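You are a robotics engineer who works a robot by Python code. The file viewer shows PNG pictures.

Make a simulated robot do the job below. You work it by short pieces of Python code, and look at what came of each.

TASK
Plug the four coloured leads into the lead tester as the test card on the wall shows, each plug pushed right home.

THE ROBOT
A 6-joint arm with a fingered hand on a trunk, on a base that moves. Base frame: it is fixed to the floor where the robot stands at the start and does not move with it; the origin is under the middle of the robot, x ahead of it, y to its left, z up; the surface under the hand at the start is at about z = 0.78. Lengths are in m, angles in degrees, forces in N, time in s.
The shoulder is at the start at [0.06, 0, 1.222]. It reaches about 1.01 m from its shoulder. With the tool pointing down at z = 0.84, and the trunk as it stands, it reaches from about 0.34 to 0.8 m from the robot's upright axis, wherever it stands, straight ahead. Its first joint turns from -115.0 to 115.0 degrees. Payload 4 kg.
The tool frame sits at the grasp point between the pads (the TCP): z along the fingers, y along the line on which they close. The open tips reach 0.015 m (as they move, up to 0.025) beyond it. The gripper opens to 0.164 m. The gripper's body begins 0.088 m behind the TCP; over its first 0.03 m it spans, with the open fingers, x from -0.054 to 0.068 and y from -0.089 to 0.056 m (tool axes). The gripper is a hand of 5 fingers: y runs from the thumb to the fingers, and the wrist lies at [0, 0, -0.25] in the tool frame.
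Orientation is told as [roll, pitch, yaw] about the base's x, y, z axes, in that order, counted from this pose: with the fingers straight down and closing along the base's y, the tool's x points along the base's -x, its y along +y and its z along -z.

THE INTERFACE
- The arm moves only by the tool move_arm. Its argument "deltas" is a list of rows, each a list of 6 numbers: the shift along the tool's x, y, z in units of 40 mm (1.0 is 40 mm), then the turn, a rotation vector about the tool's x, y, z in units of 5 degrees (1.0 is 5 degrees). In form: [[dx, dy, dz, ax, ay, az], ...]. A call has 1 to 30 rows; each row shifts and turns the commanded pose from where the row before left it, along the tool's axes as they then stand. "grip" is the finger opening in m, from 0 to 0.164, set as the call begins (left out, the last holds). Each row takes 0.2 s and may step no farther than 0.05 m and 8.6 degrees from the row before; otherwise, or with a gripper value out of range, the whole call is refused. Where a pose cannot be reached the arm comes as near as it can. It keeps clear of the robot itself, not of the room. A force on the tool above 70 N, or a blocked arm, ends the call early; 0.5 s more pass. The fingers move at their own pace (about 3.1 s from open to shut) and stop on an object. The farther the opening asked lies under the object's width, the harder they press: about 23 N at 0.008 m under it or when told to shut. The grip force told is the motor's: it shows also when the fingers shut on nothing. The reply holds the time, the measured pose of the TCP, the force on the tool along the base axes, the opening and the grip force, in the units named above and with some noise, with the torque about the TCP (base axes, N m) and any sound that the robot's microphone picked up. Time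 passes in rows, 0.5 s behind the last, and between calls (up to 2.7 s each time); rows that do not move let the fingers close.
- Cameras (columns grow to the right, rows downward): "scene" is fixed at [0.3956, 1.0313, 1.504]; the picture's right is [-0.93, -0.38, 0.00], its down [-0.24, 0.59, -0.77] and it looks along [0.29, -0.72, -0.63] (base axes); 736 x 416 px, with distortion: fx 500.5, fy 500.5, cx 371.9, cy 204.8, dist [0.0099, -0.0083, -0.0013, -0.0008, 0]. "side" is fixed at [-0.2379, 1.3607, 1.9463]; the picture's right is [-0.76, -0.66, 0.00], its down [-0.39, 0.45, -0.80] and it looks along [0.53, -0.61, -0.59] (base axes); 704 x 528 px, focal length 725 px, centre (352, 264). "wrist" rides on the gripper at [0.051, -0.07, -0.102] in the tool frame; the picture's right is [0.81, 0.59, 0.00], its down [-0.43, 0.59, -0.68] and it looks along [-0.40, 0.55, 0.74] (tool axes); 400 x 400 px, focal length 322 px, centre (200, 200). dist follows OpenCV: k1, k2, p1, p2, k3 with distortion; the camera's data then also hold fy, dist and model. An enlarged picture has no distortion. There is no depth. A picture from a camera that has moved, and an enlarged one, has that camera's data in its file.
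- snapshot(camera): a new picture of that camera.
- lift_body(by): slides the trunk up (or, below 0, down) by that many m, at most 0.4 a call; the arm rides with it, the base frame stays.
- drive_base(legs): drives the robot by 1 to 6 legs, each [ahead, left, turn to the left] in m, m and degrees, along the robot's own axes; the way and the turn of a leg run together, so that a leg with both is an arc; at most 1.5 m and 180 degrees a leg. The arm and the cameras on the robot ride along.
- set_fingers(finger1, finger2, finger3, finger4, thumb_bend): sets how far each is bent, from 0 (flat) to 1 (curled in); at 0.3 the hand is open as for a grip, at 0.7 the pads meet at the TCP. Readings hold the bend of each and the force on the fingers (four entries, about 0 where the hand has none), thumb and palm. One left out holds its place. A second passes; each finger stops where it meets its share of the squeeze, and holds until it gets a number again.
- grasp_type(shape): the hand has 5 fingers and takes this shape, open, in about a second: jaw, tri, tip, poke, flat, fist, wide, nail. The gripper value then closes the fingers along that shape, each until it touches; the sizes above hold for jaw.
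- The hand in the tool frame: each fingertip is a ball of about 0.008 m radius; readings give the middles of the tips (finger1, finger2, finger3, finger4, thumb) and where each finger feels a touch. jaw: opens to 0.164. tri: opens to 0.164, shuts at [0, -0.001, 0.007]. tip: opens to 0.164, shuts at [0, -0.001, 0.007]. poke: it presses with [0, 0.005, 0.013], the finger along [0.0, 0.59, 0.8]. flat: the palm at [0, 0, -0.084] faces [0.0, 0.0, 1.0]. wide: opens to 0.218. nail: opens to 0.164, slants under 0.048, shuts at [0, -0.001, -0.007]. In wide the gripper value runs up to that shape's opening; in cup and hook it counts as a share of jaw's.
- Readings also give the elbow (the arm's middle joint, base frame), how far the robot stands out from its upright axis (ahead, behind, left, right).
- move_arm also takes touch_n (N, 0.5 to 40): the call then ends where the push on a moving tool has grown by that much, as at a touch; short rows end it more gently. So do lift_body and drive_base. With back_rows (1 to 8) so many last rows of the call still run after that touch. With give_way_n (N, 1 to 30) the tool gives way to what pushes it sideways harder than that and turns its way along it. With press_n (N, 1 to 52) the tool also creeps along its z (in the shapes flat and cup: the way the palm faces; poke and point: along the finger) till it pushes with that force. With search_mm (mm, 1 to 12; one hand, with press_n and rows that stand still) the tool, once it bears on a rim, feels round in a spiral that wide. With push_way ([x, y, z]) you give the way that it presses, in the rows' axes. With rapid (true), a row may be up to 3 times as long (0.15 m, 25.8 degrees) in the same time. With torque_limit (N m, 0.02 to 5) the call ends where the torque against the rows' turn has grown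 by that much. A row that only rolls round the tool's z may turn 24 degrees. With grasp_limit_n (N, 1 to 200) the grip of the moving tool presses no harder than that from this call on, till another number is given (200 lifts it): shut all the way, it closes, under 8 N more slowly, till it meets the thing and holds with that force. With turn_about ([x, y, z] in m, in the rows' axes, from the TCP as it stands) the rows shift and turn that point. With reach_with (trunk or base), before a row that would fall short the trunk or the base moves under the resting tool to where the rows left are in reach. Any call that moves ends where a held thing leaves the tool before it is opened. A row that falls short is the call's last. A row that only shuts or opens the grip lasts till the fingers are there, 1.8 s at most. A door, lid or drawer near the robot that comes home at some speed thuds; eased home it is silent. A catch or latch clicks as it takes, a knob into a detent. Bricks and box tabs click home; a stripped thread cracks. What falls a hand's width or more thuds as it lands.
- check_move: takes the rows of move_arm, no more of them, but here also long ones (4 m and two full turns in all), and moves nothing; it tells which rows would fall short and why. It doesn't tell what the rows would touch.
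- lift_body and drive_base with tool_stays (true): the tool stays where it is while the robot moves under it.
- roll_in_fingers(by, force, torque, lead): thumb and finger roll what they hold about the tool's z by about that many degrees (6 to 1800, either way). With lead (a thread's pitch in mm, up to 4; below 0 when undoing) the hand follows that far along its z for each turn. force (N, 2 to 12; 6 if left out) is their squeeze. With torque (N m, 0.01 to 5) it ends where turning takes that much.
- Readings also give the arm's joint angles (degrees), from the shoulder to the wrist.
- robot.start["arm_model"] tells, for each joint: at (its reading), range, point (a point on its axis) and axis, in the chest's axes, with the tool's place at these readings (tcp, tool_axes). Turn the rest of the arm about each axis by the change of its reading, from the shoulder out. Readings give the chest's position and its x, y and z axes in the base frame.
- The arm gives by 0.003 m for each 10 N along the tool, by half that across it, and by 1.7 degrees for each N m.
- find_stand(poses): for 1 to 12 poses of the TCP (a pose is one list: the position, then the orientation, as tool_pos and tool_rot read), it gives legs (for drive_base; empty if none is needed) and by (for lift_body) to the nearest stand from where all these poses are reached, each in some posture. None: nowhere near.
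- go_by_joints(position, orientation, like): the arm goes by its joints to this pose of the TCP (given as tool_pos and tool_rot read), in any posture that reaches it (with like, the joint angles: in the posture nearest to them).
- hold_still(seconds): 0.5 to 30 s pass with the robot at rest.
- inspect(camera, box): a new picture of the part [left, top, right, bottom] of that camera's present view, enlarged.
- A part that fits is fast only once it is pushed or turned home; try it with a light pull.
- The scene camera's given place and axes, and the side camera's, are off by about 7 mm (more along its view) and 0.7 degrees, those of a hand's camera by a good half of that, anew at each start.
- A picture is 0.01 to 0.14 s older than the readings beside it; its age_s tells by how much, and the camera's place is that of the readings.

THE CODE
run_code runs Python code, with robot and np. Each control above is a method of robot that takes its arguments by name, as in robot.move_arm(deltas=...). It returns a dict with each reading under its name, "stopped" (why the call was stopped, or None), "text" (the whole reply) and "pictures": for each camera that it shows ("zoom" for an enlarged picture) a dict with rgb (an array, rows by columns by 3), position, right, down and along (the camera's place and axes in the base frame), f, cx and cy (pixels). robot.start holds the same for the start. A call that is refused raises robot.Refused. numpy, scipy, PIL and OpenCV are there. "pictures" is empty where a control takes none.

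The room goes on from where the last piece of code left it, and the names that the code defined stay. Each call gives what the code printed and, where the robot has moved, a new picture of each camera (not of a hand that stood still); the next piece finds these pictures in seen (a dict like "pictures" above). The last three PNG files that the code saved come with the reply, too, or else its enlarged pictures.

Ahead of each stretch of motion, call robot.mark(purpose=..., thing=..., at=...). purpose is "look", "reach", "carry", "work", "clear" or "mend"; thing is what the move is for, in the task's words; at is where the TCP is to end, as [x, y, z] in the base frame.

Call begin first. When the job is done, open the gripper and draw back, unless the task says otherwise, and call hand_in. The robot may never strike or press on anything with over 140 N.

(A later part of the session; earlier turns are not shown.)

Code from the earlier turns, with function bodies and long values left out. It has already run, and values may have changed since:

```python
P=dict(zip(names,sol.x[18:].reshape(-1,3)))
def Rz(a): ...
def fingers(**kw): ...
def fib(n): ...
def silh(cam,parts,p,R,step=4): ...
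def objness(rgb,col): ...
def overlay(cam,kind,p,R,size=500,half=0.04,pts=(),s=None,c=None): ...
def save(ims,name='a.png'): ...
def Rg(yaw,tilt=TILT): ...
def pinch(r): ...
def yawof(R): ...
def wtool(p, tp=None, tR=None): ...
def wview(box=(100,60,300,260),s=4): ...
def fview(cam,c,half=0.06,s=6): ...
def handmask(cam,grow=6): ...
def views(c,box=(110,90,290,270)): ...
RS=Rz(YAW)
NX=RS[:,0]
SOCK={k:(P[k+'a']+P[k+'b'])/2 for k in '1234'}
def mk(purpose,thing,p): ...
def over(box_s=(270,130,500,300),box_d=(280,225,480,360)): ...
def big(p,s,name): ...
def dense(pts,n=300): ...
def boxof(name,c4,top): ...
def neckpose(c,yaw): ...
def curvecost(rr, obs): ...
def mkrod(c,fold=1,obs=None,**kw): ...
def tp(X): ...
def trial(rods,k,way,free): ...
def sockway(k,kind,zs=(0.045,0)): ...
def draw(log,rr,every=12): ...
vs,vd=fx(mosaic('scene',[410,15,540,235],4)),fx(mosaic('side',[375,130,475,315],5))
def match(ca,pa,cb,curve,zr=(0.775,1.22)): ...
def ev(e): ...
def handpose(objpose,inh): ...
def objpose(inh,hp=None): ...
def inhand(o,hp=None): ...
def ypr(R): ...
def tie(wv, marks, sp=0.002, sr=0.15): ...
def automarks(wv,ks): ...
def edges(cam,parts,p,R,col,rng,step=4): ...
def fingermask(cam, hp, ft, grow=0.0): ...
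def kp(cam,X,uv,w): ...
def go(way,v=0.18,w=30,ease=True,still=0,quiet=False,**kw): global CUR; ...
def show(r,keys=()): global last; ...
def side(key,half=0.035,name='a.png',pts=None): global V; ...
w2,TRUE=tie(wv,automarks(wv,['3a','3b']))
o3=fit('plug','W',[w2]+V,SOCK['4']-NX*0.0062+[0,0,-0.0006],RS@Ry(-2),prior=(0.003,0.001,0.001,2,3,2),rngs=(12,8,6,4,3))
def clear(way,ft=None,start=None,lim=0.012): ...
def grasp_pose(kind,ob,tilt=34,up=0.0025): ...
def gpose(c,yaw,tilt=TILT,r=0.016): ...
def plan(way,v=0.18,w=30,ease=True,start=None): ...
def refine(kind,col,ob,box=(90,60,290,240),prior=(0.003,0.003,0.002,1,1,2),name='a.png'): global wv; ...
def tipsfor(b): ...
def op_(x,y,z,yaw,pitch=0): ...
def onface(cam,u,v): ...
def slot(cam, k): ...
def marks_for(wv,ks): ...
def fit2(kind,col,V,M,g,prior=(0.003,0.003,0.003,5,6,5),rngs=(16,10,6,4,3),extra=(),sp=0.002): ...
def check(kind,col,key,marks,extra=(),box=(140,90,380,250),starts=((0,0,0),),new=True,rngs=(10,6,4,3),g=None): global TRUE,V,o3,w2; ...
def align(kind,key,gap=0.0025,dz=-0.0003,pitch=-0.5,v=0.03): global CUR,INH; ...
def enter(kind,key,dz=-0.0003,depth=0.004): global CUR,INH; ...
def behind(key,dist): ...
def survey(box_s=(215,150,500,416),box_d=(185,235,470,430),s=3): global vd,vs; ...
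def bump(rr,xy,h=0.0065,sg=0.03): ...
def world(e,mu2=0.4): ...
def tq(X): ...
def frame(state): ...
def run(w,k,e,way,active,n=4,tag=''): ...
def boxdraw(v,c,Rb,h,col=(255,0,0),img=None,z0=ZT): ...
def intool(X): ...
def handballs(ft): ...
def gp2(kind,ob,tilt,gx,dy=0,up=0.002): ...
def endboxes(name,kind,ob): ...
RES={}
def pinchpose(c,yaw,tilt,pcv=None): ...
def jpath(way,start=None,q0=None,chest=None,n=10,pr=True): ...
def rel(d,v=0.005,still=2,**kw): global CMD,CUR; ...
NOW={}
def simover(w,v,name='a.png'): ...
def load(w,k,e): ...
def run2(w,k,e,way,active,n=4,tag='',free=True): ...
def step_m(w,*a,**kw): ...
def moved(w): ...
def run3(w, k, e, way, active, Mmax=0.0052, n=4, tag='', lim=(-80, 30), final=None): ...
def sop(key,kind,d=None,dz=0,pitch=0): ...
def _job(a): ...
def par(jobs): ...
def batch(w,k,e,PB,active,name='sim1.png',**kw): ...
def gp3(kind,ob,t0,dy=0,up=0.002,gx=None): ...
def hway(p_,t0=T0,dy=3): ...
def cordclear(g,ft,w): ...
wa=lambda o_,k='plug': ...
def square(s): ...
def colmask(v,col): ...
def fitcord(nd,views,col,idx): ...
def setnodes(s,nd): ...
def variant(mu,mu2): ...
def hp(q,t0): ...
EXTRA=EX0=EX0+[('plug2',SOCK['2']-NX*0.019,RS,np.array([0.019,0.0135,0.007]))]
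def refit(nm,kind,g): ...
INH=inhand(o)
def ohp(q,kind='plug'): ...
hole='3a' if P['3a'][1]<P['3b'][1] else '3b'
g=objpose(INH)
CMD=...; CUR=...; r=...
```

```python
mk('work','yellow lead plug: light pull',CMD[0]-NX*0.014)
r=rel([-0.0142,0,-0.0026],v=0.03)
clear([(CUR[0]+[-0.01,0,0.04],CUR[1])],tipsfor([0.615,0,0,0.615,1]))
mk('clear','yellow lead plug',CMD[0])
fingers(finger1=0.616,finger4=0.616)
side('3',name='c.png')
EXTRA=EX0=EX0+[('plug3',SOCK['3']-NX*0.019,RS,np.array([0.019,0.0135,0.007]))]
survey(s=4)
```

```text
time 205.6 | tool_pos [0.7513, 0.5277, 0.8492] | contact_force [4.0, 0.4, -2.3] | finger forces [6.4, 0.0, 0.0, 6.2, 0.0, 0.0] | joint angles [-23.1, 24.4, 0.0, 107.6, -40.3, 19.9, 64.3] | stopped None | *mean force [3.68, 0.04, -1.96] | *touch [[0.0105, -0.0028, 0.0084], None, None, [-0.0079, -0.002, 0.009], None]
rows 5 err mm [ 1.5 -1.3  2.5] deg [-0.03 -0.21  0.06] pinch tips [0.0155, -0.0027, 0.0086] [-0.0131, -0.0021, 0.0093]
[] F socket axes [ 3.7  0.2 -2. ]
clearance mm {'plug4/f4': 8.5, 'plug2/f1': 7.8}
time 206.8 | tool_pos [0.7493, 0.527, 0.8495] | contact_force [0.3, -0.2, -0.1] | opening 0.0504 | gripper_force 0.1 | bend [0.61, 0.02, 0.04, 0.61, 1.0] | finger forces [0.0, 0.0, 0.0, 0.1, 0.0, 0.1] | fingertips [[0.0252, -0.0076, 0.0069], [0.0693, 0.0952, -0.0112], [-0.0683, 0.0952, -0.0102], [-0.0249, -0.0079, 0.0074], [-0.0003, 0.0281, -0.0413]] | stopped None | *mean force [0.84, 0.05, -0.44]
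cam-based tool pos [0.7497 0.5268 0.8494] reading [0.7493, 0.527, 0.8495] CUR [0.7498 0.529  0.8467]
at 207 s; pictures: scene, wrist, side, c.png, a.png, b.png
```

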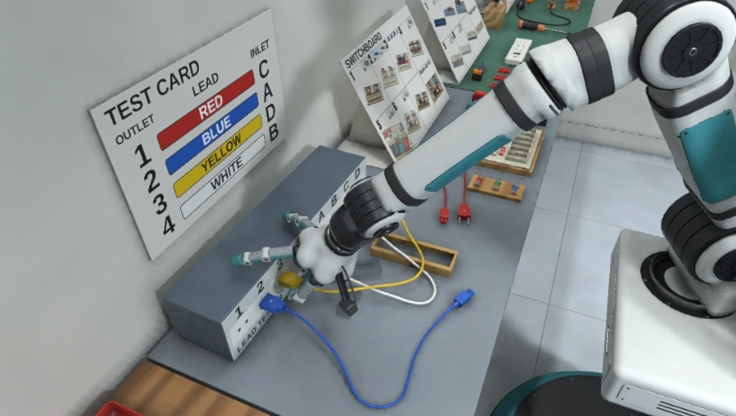

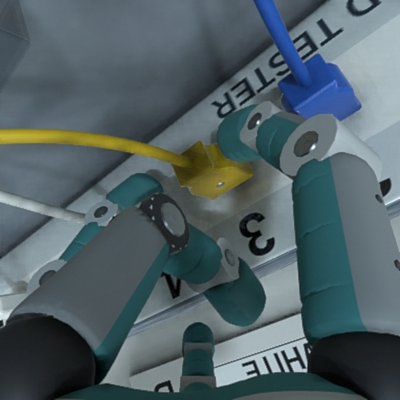

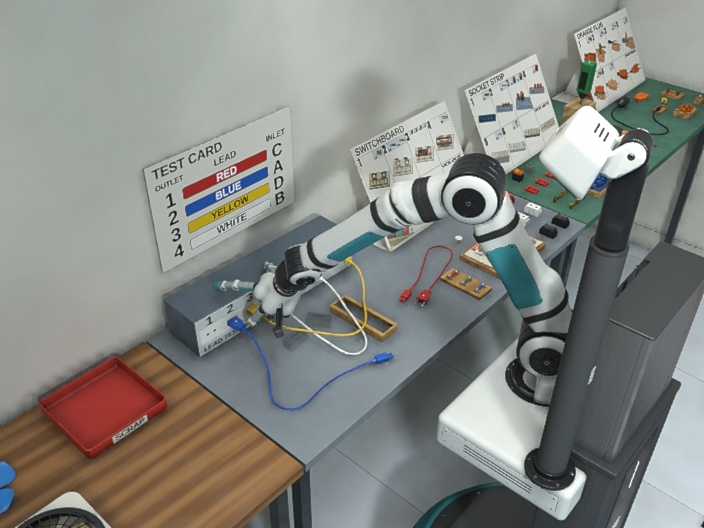

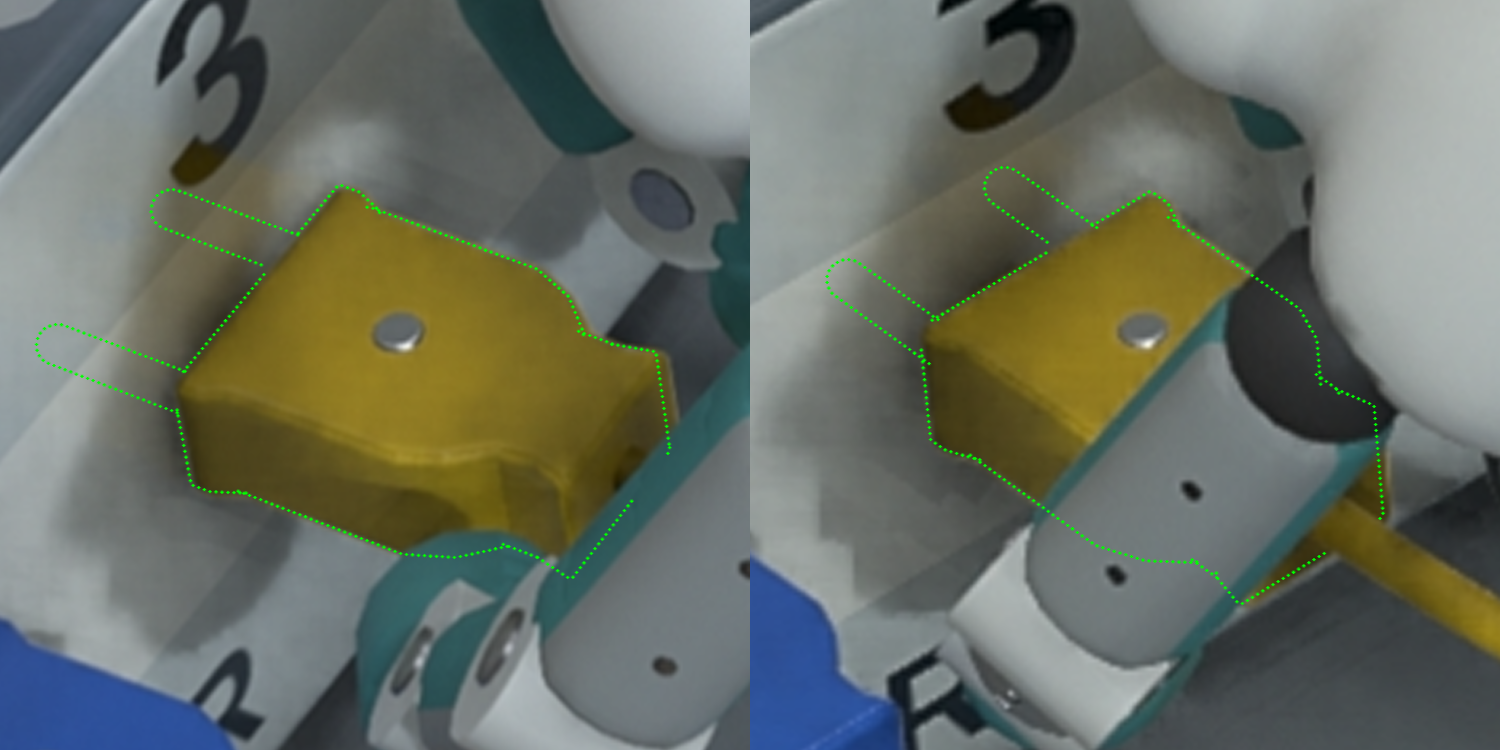

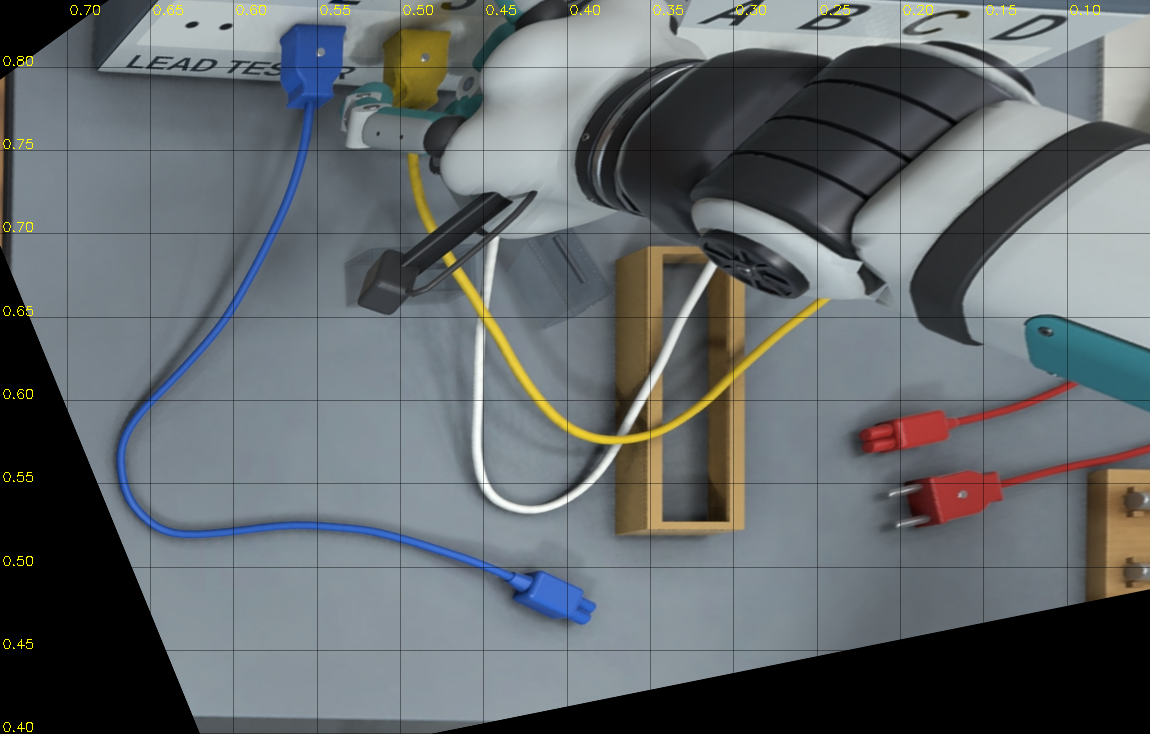

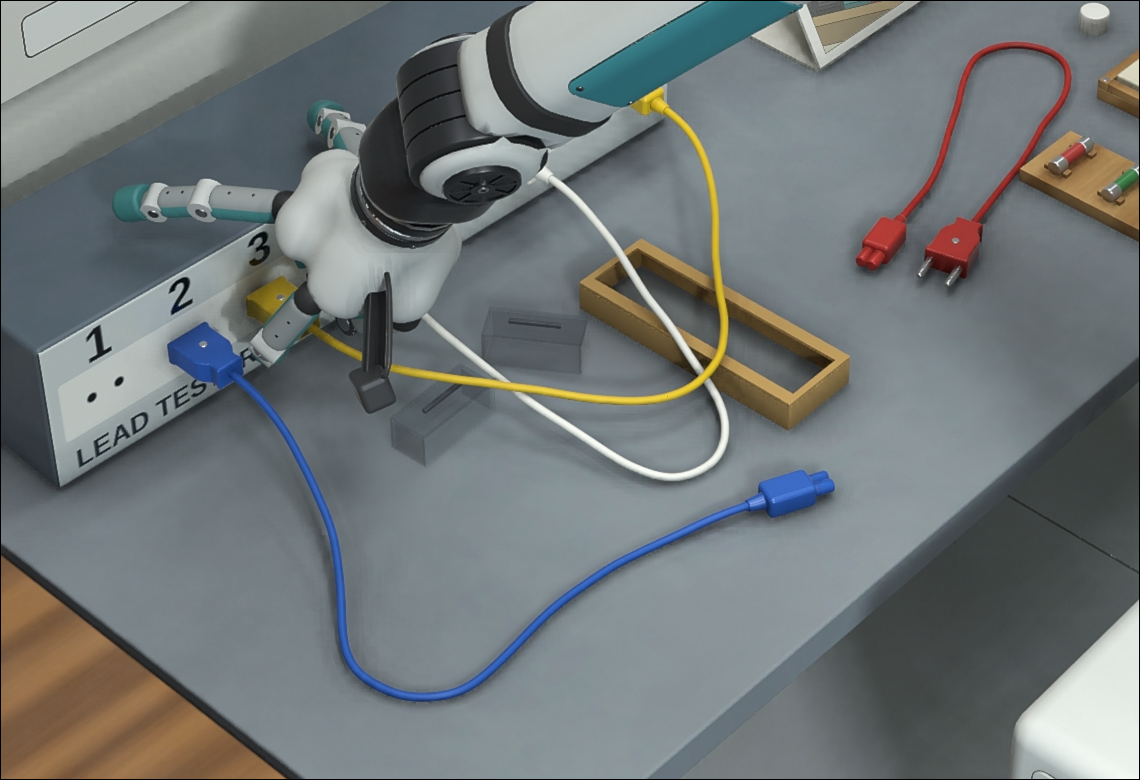

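```python
import inspect as _i
names=['go','plan','Rg','pinchpose','hp','ohp','gp3','wa','handpose','objpose','inhand','op_','sop','fingers','mk','clear','tipsfor','endboxes','cordclear','jpath','ik','fit','refit','refine','check','align','enter','rel','behind','side','survey','fview','wview','overlay','save','run3','batch','simover','mkrod','fitcord','setnodes']
print(CUR)
print(NOW)
print(list(RES.keys()))
for c in ['scene','side','wrist']:
    p=robot.snapshot(camera=c)['pictures'][c]
    from PIL import Image
    Image.fromarray(p['rgb']).resize((p['rgb'].shape[1]*2,p['rgb'].shape[0]*2),Image.LANCZOS).save(f'now_{c}.png')
```

```text
plan (way, v=0.18, w=30, ease=True, start=None)
Rg (yaw, tilt=32)
pinchpose (c, yaw, tilt, pcv=None)
hp (q, t0)
ohp (q, kind='plug')
gp3 (kind, ob, t0, dy=0, up=0.002, gx=None)
wa (o_, k='plug')
handpose (objpose, inh)
objpose (inh, hp=None)
inhand (o, hp=None)
op_ (x, y, z, yaw, pitch=0)
sop (key, kind, d=None, dz=0, pitch=0)
fingers (**kw)
mk (purpose, thing, p)
clear (way, ft=None, start=None, lim=0.012)
tipsfor (b)
endboxes (name, kind, ob)
cordclear (g, ft, w)
jpath (way, start=None, q0=None, chest=None, n=10, pr=True)
ik (p, R, chest, q0)
fit (kind, col, cams, p, R, prior=(0.003, 0.003, 0.003, 3, 3, 3), rngs=(12, 8, 5, 3, 3), shape=False, extra=None)
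refit (nm, kind, g)
refine (kind, col, ob, box=(90, 60, 290, 240), prior=(0.003, 0.003, 0.002, 1, 1, 2), name='a.png')
check (kind, col, key, marks, extra=(), box=(140, 90, 380, 250), starts=((0, 0, 0),), new=True, rngs=(10, 6, 4, 3), g=None)
align (kind, key, gap=0.0025, dz=-0.0003, pitch=-0.5, v=0.03)
enter (kind, key, dz=-0.0003, depth=0.004)
rel (d, v=0.005, still=2, **kw)
behind (key, dist)
side (key, half=0.035, name='a.png', pts=None)
survey (box_s=(215, 150, 500, 416), box_d=(185, 235, 470, 430), s=3)
fview (cam, c, half=0.06, s=6)
wview (box=(100, 60, 300, 260), s=4)
overlay (cam, kind, p, R, size=500, half=0.04, pts=(), s=None, c=None)
save (ims, name='a.png')
run3 (w, k, e, way, active, Mmax=0.0052, n=4, tag='', lim=(-80, 30), final=None, stop=-90)
batch (w, k, e, PB, active, name='sim1.png', **kw)
simover (w, v, name='a.png')
mkrod (c, fold=1, obs=None, **kw)
fitcord (nd, views, col, idx)
setnodes (s, nd)
[array([0.7498, 0.529 , 0.8467]), array([[ 0.0935,  0.8201,  0.5645],
       [ 0.9935, -0.1137,  0.0006],
       [ 0.0647,  0.5608, -0.8254]])]
{'Yp': (array([0.6416, 0.6445, 0.7862]), array([[ 0.1059, -0.9936,  0.039 ],
       [ 0.9787,  0.1111,  0.1725],
       [-0.1757,  0.0199,  0.9842]])), 'Bp': (array([0.5058, 0.3891, 0.7871]), array([[-0.8155,  0.5567, -0.1587],
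       [-0.55  , -0.8306, -0.0871],
       [-0.1802,  0.0163,  0.9835]])), 'Bc': (array([0.4651, 0.3843, 0.7863]), array([[-0.4328,  0.901 ,  0.0293],
       [-0.9015, -0.4326, -0.0138],
       [ 0.0002, -0.0324,  0.9995]])), 'Rp': (array([0.5382, 0.1887, 0.7859]), array([[-0.2279, -0.9737, -0.0055],
       [ 0.9736, -0.2279,  0.0107],
       [-0.0117, -0.0029,  0.9999]])), 'Rc': (array([0.5775, 0.2108, 0.7862]), array([[-0.204 , -0.9789,  0.0156],
       [ 0.979 , -0.2039,  0.0027],
       [ 0.0006,  0.0158,  0.9999]]))}
['low', 'mid', 'a', 'b', 'pa', 'pb', 'Y3', 'pc', 'd', 'e', 'f', 'g', 'h', 'i', 'j', 'k', 'l', 'm', 'n', 'o', 'p', 'q', 'r', 's', ('r2', 0.45), ('r2', 0.6), ('r2', 0.33), ('r2', 0.5), ('half', 0.45), ('half', 0.55), 'r2', 't', 'u', 't2', 't2b', ('v', 0), ('v', 1), ('w', 0), ('w', 1), ('x', 0), ('x', 1), ('x', 2), ('y', 0), ('y', 1), ('y', 2), (25, 0), (25, 1), (25, 2), (-25, 0), (-25, 1), (-25, 2), 'ya', 'yb']
at 207 s; pictures: now_scene.png, now_side.png, now_wrist.png
```

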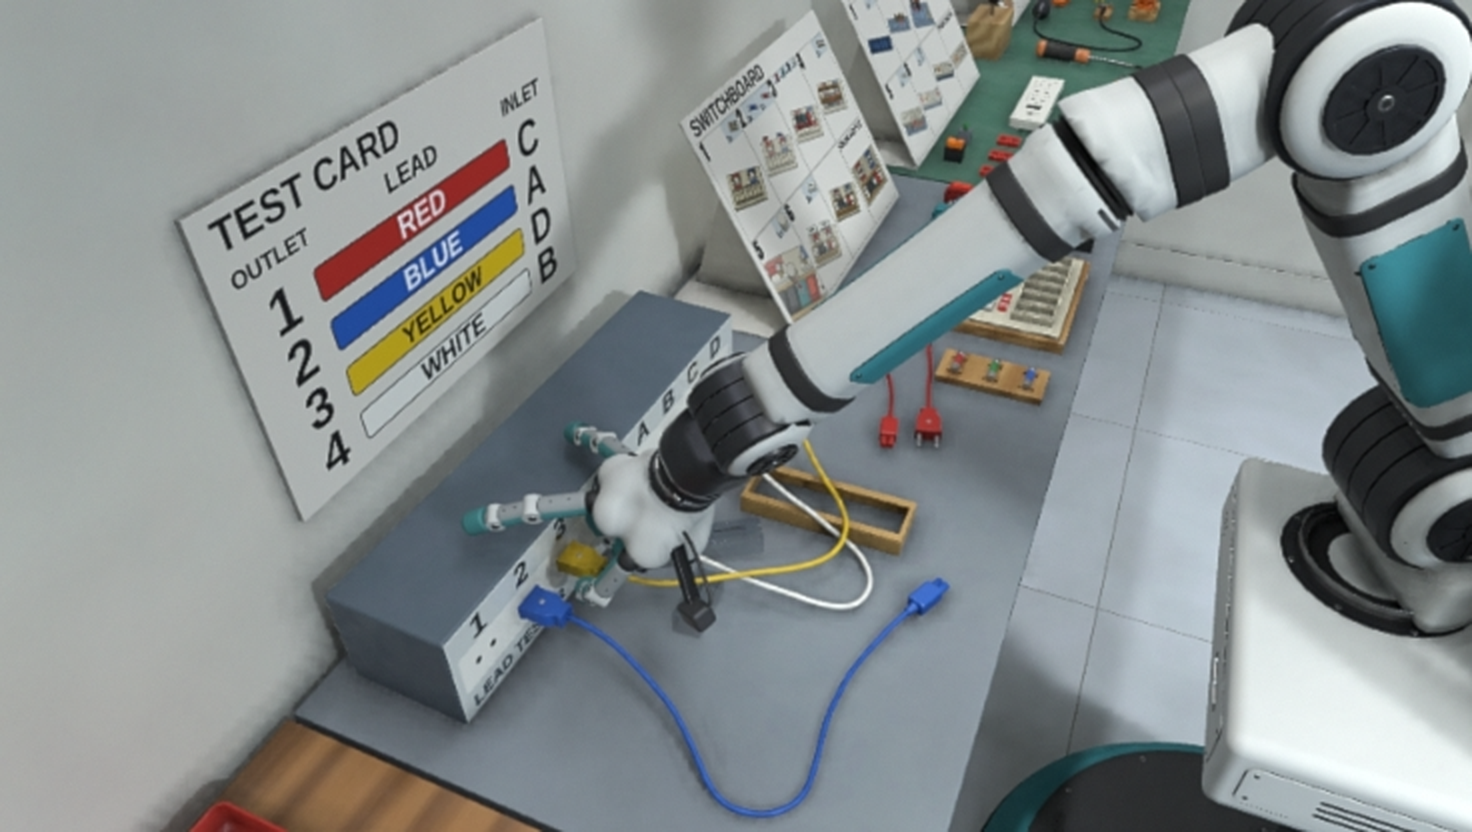

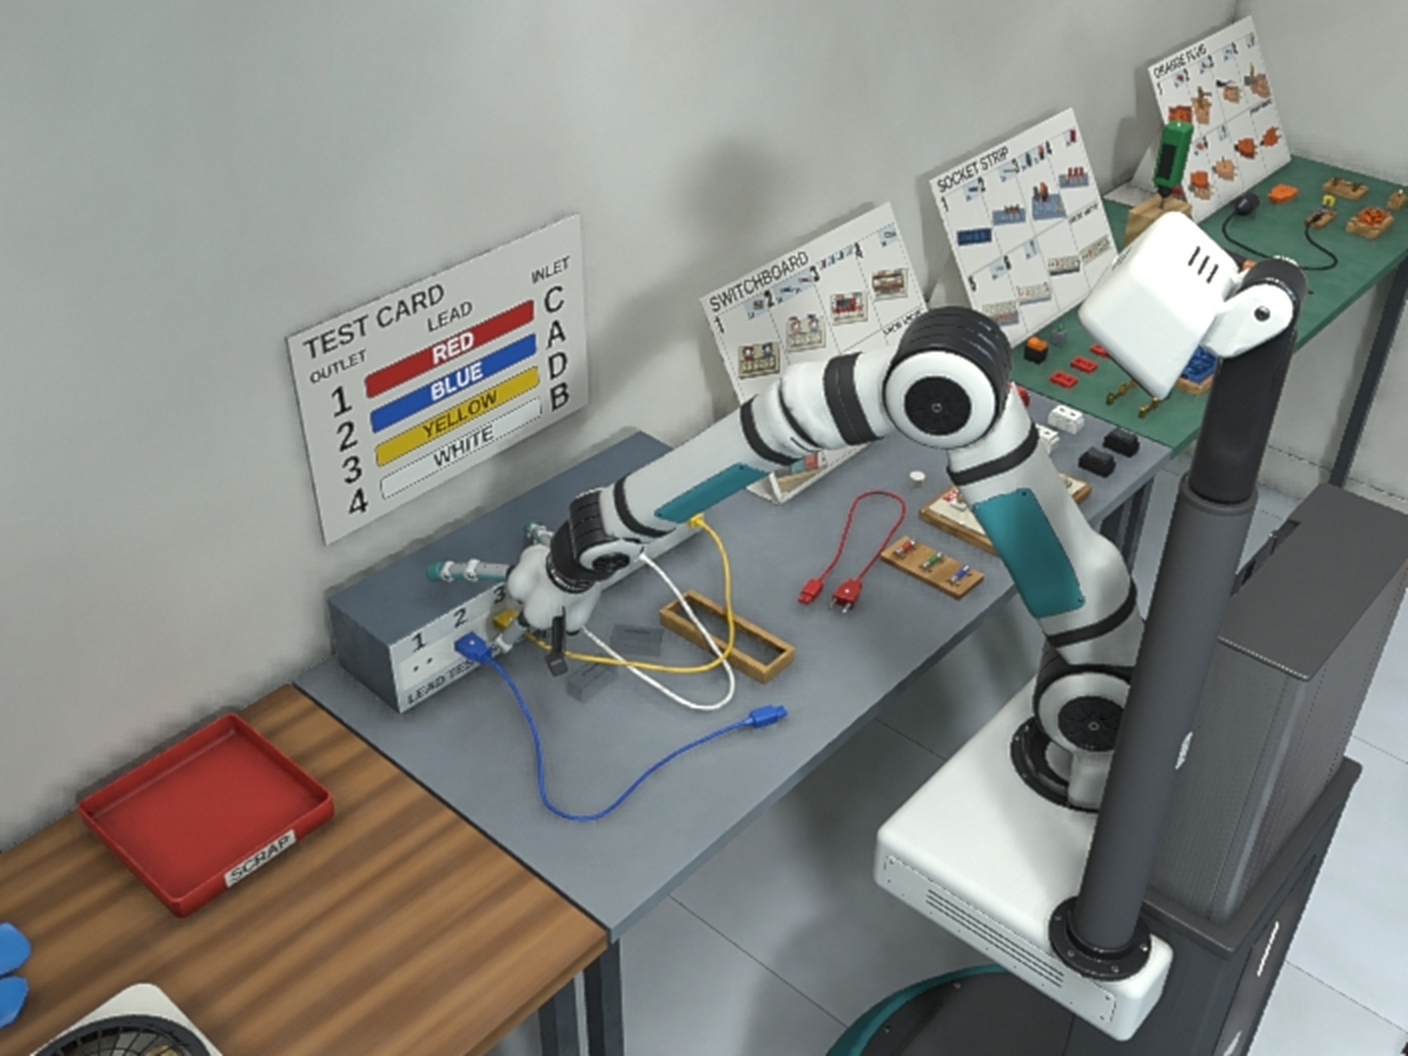

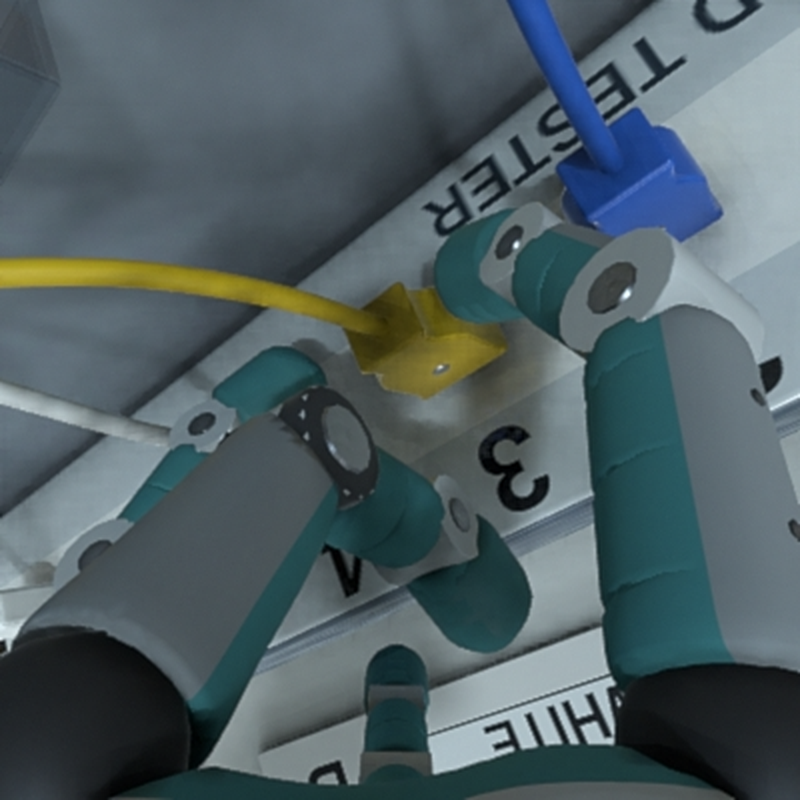

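```python
im=refit('Bc','conn',op_(0.476,0.401,0.7867,-115))
print(NOW['Bc'][0],ypr(NOW['Bc'][1]))
Image.fromarray(im).save('c.png')
survey()
import copy
w=copy.deepcopy(RES['ya'])
print({k:list(r.hold.keys()) for k,r in w.r.items()}, w.r['B'].end('conn')[0], ypr(w.r['B'].end('conn')[1]))
simover(w,vd,'b.png')
```

```text
conn B p [0.4766 0.4001 0.7863] ypr [-115.4   -0.    -1.5] n [96, 85] med 0.2
conn B p [0.4766 0.4001 0.7863] ypr [-115.41   -0.02   -1.61] n [96, 85] med 0.19
[0.4766 0.4001 0.7863] [-115.4   -0.    -1.6]
{'W': ['plug', 'conn'], 'Y': ['conn', 'plug'], 'B': ['plug']} [0.4652 0.3867 0.7872] [-120.2   -2.2    0. ]
at 207 s; pictures: c.png, a.png, b.png
```

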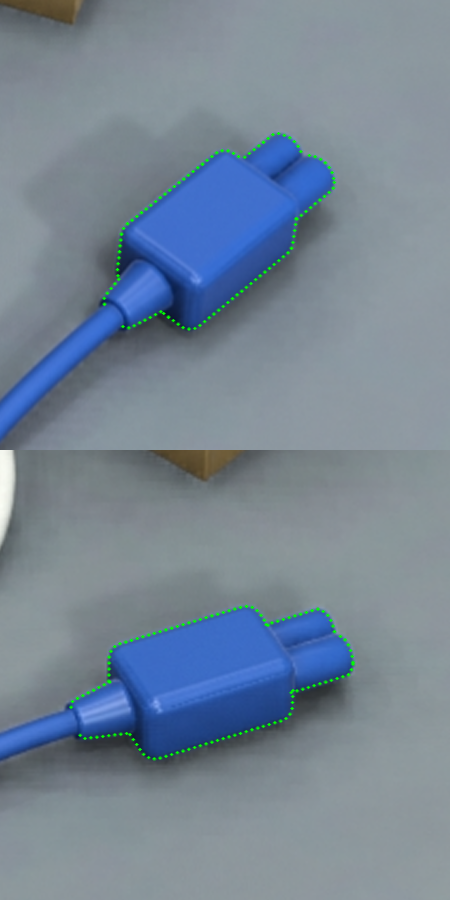

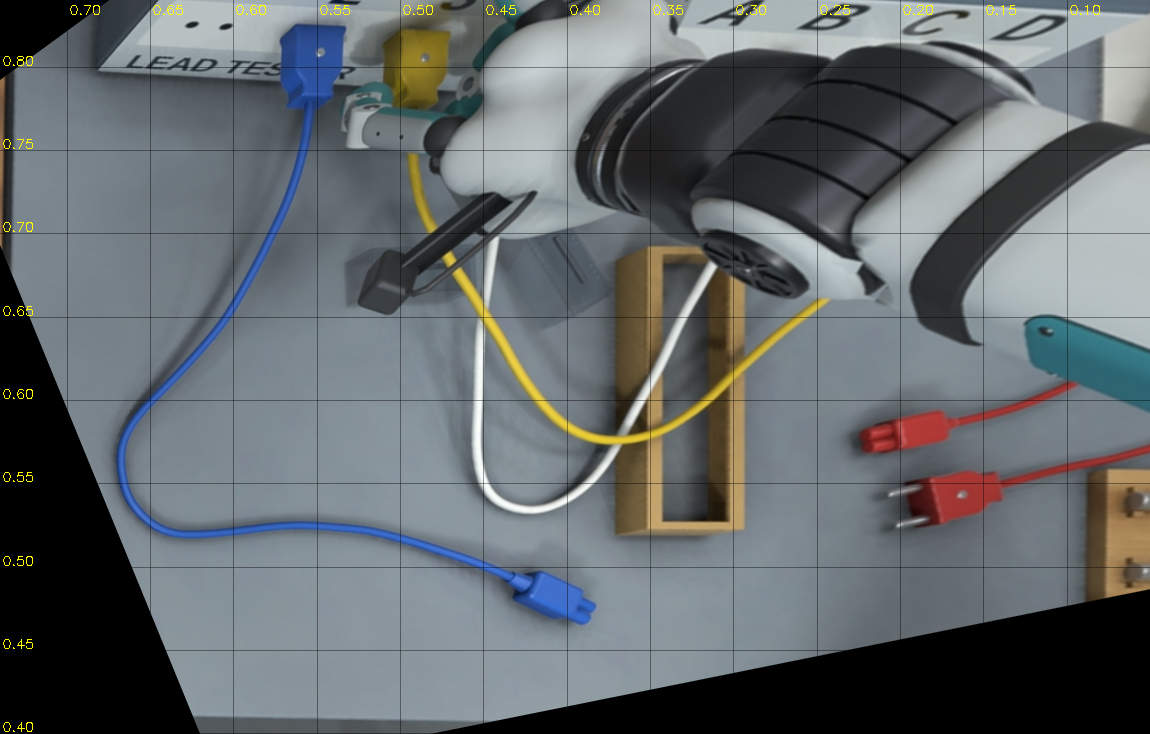

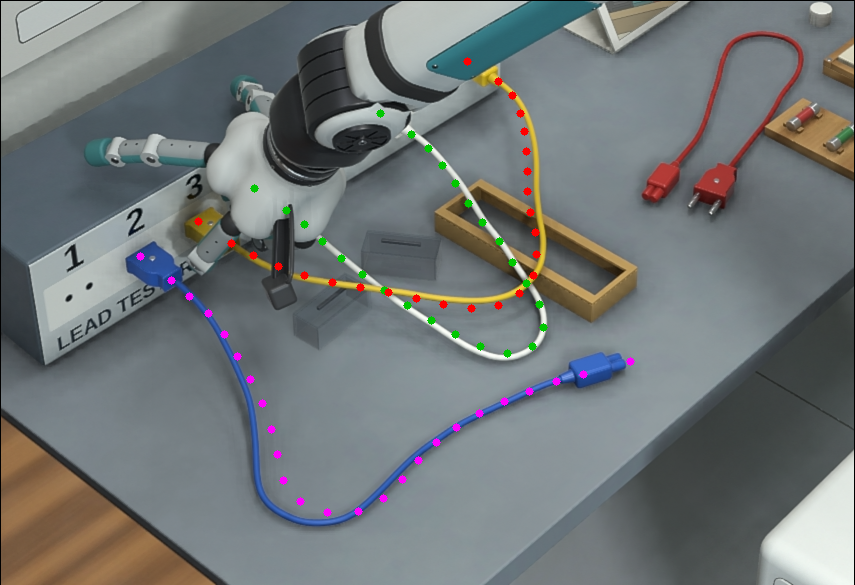

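```python
sB=w.r['B']; nd=sB.nodes().copy()
oc=NOW['Bc']
# blend the end shift along the cord, then fit to the pictures
endn=np.array([oc[0]-oc[1][:,0]*sB.L[-1],oc[0]])
N_=len(nd); sh=endn[0]-nd[-2]
for i in range(N_-2):
    nd[i]+=sh*np.clip((i-4)/8,0,1)*[1,1,0]
nd[-2:]=endn
nd2=fitcord(nd,[vs,vd],'B',list(range(2,N_-2)))
setnodes(sB,nd2)
sB.hold['conn']=(oc[0]+[0,0,0.0006],Rz(ypr(oc[1])[0]))
w.settle(30,active=['B']); del sB.hold['conn']; w.settle(30,active=['B'])
print(sB.end('conn')[0],ypr(sB.end('conn')[1]))
simover(w,vd,'b.png'); WB0=copy.deepcopy(w)
ob=NOW['Bc']; g=gp3('conn',ob,35)
print(g[0])
hov=(g[0]+[0,0,0.036],g[1])
up=(CUR[0]+[-0.012,0,0.05],CUR[1])
way=[up,pinchpose((0.66,0.50,0.94),-30,22),pinchpose((0.54,0.44,0.90),-85,30),hov]
Q=jpath(way,n=16); clear(way)
print(sop('A','conn'))
```

```text
[0.4764 0.4007 0.7872] [-116.7   -2.3    0.1]
[0.4858 0.4188 0.8   ]
[-23  24 107 -39  21  63] 
[-24  19 108 -33  25  57] 
[-25  17 106 -29  35  60] 
[-26  14 105 -26  43  63] 
[-26  12 105 -24  51  67] 
[-27  11 106 -25  55  75] 
[-29  10 108 -27  57  85] 
[-30  10 110 -29  60  94] 
[-30   9 111 -30  64 104] 
[-31  10 113 -30  66 112] 
[-31  10 114 -29  68 120] 
[-31  11 115 -29  70 128] 
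[-31  12 115 -27  73 134] 
[-30  14 115 -25  74 141] 
[-29  17 116 -23  74 147] 
[-28  21 116 -20  74 154] 
clearance mm {'plug4/f4': 8.0, 'plug2/f1': 7.7, 'plug3/f1': 4.2, 'plug3/f4': 4.5}
(np.float64(0.7393495063627896), np.float64(0.38611362374093844), np.float64(0.8337945760392776), -3.120843524586909, 0)
at 207 s; pictures: b.png
```

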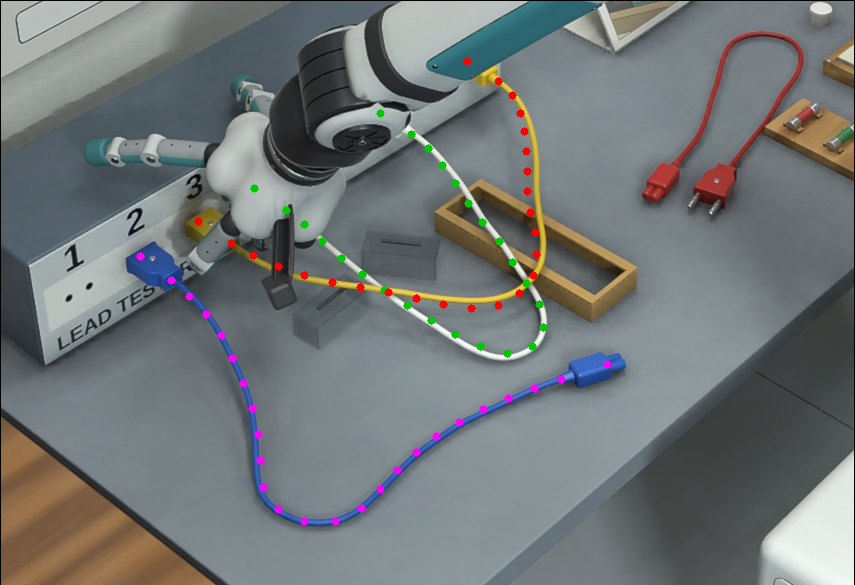

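```python
for k in 'WY': print(k,np.round(WB0.r[k].nodes()[1:-1:2],3).tolist())
E_=sop('A','conn')
PB={'a':[(0.486,0.419,0.80,-116,0),(0.50,0.41,0.84,-92,-5),(0.56,0.39,0.86,-50,-8),(0.65,0.385,0.86,-20,-8),(0.71,0.386,0.845,-5,-3),E_],
    'b':[(0.486,0.419,0.80,-116,0),(0.495,0.405,0.85,-95,-10),(0.55,0.37,0.885,-55,-18),(0.65,0.37,0.89,-25,-15),(0.71,0.386,0.86,-5,-5),E_],
    'c':[(0.486,0.419,0.80,-116,0),(0.52,0.43,0.84,-85,-5),(0.59,0.42,0.86,-45,-8),(0.66,0.40,0.86,-20,-8),(0.71,0.386,0.845,-5,-3),E_]}
import time; t=time.time()
batch(WB0,'B','conn',PB,['B','W','Y'])
print(time.time()-t)
```

```text
W [[0.748, 0.472, 0.833], [0.705, 0.475, 0.827], [0.663, 0.474, 0.817], [0.622, 0.466, 0.804], [0.581, 0.457, 0.793], [0.544, 0.439, 0.783], [0.542, 0.399, 0.784], [0.577, 0.378, 0.794], [0.617, 0.365, 0.806], [0.658, 0.356, 0.818], [0.698, 0.343, 0.828], [0.74, 0.334, 0.833]]
Y [[0.751, 0.529, 0.833], [0.708, 0.52, 0.829], [0.67, 0.499, 0.822], [0.636, 0.473, 0.814], [0.601, 0.448, 0.805], [0.574, 0.415, 0.798], [0.575, 0.372, 0.8], [0.602, 0.339, 0.807], [0.634, 0.31, 0.815], [0.663, 0.278, 0.822], [0.695, 0.249, 0.829], [0.734, 0.231, 0.833]]
a 11s moved {'cov1': (np.float64(1.0), -5.2)} end load [ 0.5 -3.5 -8.2]
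    slip[max torque]: 0[ 0 -2  0] 0[ 1 -3 -4] 0[ 1 -4 -9] 0[ 1 -4 -9] 0[ 1 -4 -9] 0[ 1 -4 -9]
b 12s moved {'cov1': (np.float64(1.0), -5.2)} end load [ 0.5 -3.5 -8.2]
    slip[max torque]: 0[ 0 -2  0] 0[ 1 -3 -4] 0[ 1 -4 -8] 0[ 1 -5 -8] 0[ 1 -5 -9] 0[ 1 -5 -9]
c 11s moved {'cov1': (np.float64(1.0), -5.2)} end load [ 0.5 -3.5 -8.2]
    slip[max torque]: 0[ 0 -2  0] 0[ 1 -3 -4] 0[ 1 -4 -7] 0[ 0 -4 -8] 0[ 1 -4 -9] 0[ 1 -4 -9]
34.63065719604492
at 207 s; pictures: sim1.png
```

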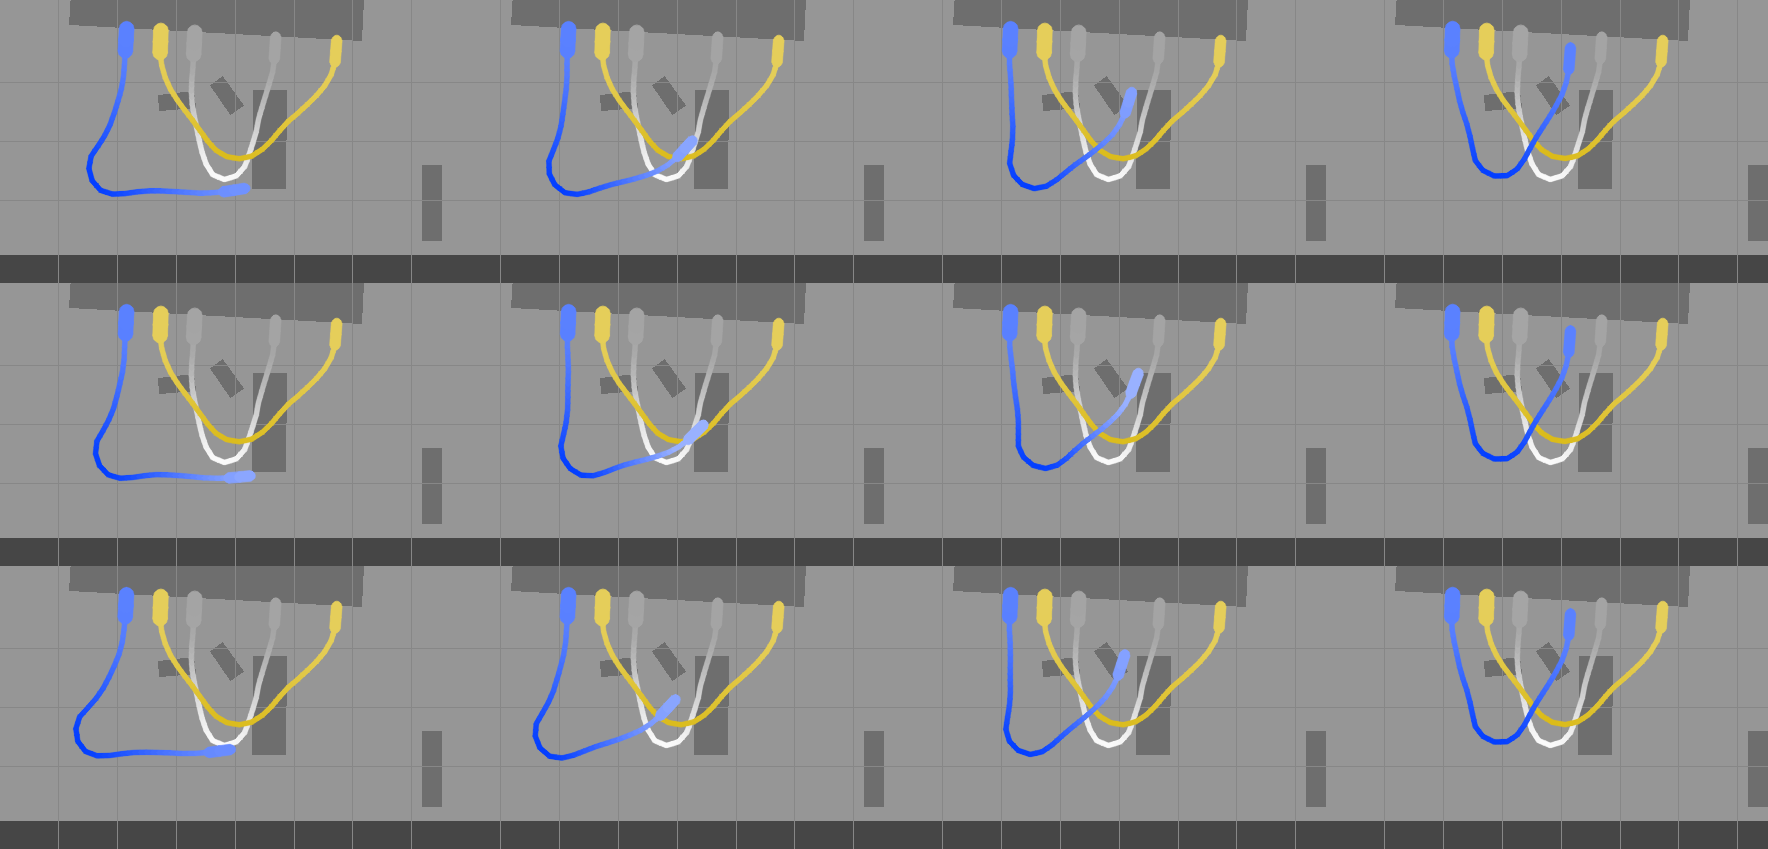

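```python
ob=NOW['Bc']; g=gp3('conn',ob,35); hov=(g[0]+[0,0,0.036],g[1])
up=(CUR[0]+[-0.010,0,0.04],CUR[1])
way=[up,pinchpose((0.665,0.50,0.925),-28,26),pinchpose((0.54,0.445,0.885),-85,32),hov]
Q=jpath(way,n=8); clear(way)
print(cordclear(g,last['fingertips'],WB0)); clear([g],start=hov)
mk('reach','blue lead connector',g[0])
r=go(way,v=0.2,w=42)
o=refine('conn','B',ob)
```

```text
[-23  24 107 -39  21  63] 
[-26  16 107 -32  35  64] 
[-28  12 108 -30  50  77] 
[-31  11 112 -33  57  97] 
[-33  11 113 -33  64 114] 
[-33  13 115 -31  70 130] 
[-31  16 115 -26  74 142] 
[-28  21 116 -20  74 154] 
clearance mm {'plug4/f4': 8.0, 'plug2/f1': 7.7, 'plug3/f1': 4.2, 'plug3/f4': 4.5}
{'W/f1': 4.8}
clearance mm {'table/f1': 1.3, 'table/f4': 2.3}
time 210.7 | tool_pos [0.4853, 0.4166, 0.8404] | contact_force [0.0, -0.6, 0.2] | finger forces [0.1, 0.0, 0.0, 0.0, 0.1, 0.0] | joint angles [-27.6, 20.1, 0.0, 116.4, -19.6, 74.5, 153.1] | stopped None
rows 17 err mm [-0.5 -2.2  4.4] deg [ 0.01  0.21 -0.28] pinch tips [0.0259, -0.0083, 0.0055] [-0.0249, -0.0079, 0.0074]
cam-based tool pos [0.4837 0.4164 0.8392] reading [0.4853, 0.4166, 0.8404] CUR [0.4856 0.4179 0.8377]
conn B p [0.4772 0.3996 0.7866] ypr [-115.3     0.24   -1.11] n [138] med 0.27
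offset mm [ 0.5 -0.5  0.3] [0.1 0.3 0.5]
at 211 s; pictures: scene, wrist, side, a.png
```

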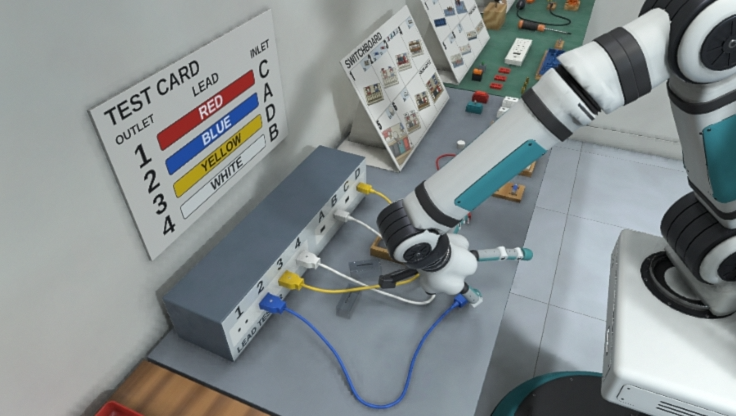

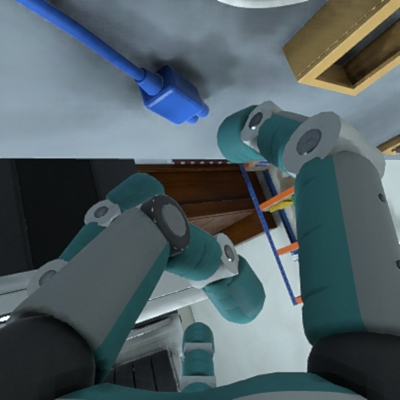

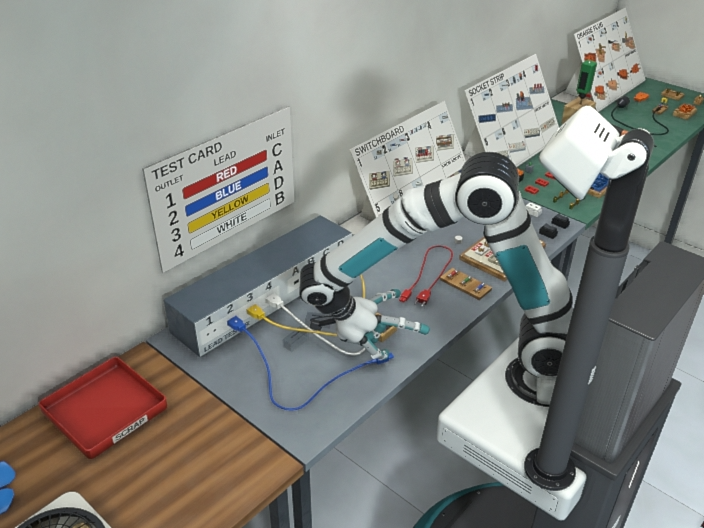

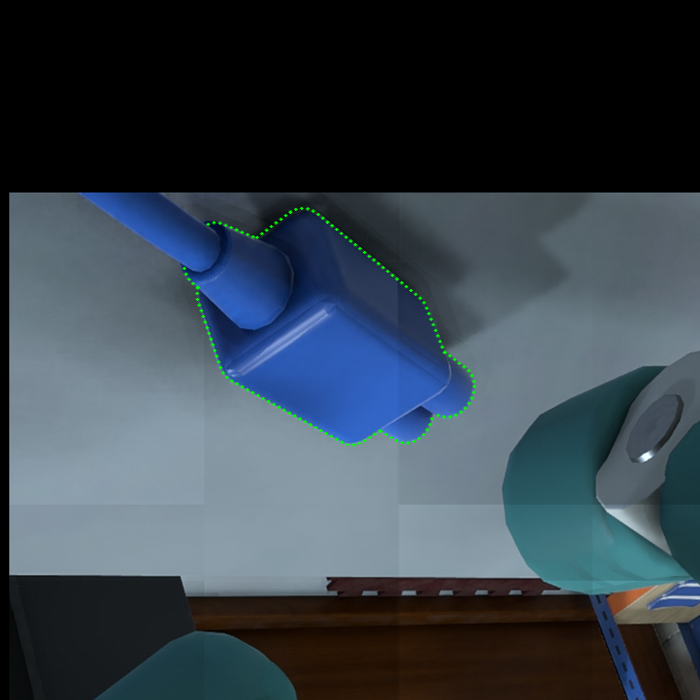

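```python
k='conn'
CUR[0]=CUR[0]-(wa(o,k)-wa(ob,k))
ob=(ob[0].copy(),Rz(-115.35)); ob[0][2]=0.7865
g=gp3('conn',ob,35)
clear([g],lim=0.008)
mk('reach','blue lead connector',g[0])
r=go([g],v=0.045,w=12)
r=fingers(finger1=0.72,finger4=0.72)
o=refine('conn','B',ob,box=(110,90,300,250))
INH=inhand(o); print(INH[0],ypr((Rg(0,35)@INH[1])))
```

```text
clearance mm {'table/f1': 2.3, 'table/f4': 1.0}
time 212.6 | tool_pos [0.4863, 0.4194, 0.8009] | contact_force [-0.3, -0.3, -0.4] | finger forces [0.1, 0.0, 0.0, 0.1, 0.0, 0.0] | joint angles [-28.3, 24.3, 0.0, 117.1, -21.0, 69.4, 156.6] | stopped None
rows 7 err mm [0.8 0.5 1.5] deg [ 0.09  0.18 -0.35] pinch tips [0.0259, -0.0083, 0.0055] [-0.0249, -0.0079, 0.0074]
time 213.9 | tool_pos [0.4868, 0.4187, 0.8032] | contact_force [1.2, 1.2, 3.0] | opening 0.0464 | gripper_force 4.9 | bend [0.65, 0.02, 0.04, 0.65, 1.0] | finger forces [5.3, 0.1, 0.0, 5.1, 0.0, 0.0] | fingertips [[0.0153, -0.0041, 0.0104], [0.0693, 0.0952, -0.0112], [-0.0683, 0.0952, -0.0102], [-0.0148, -0.0045, 0.0104], [0.0001, 0.0285, -0.0412]] | stopped None | *mean force [0.15, 0.4, 0.91] | *touch [[0.009, -0.0036, 0.0099], None, None, [-0.01, -0.0041, 0.0095], None]
cam-based tool pos [0.4869 0.4201 0.8021] reading [0.4868, 0.4187, 0.8032] CUR [0.4855 0.4189 0.7994]
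conn B p [0.4751 0.3963 0.7852] ypr [-115.02    0.44    0.37] n [71] med 0.56
offset mm [-1.5 -3.8 -1.3] [0.3 0.4 0.4]
[0.0002 0.0123 0.0259] [0.3 0.4 0.4]
at 214 s; pictures: scene, wrist, side, a.png
```

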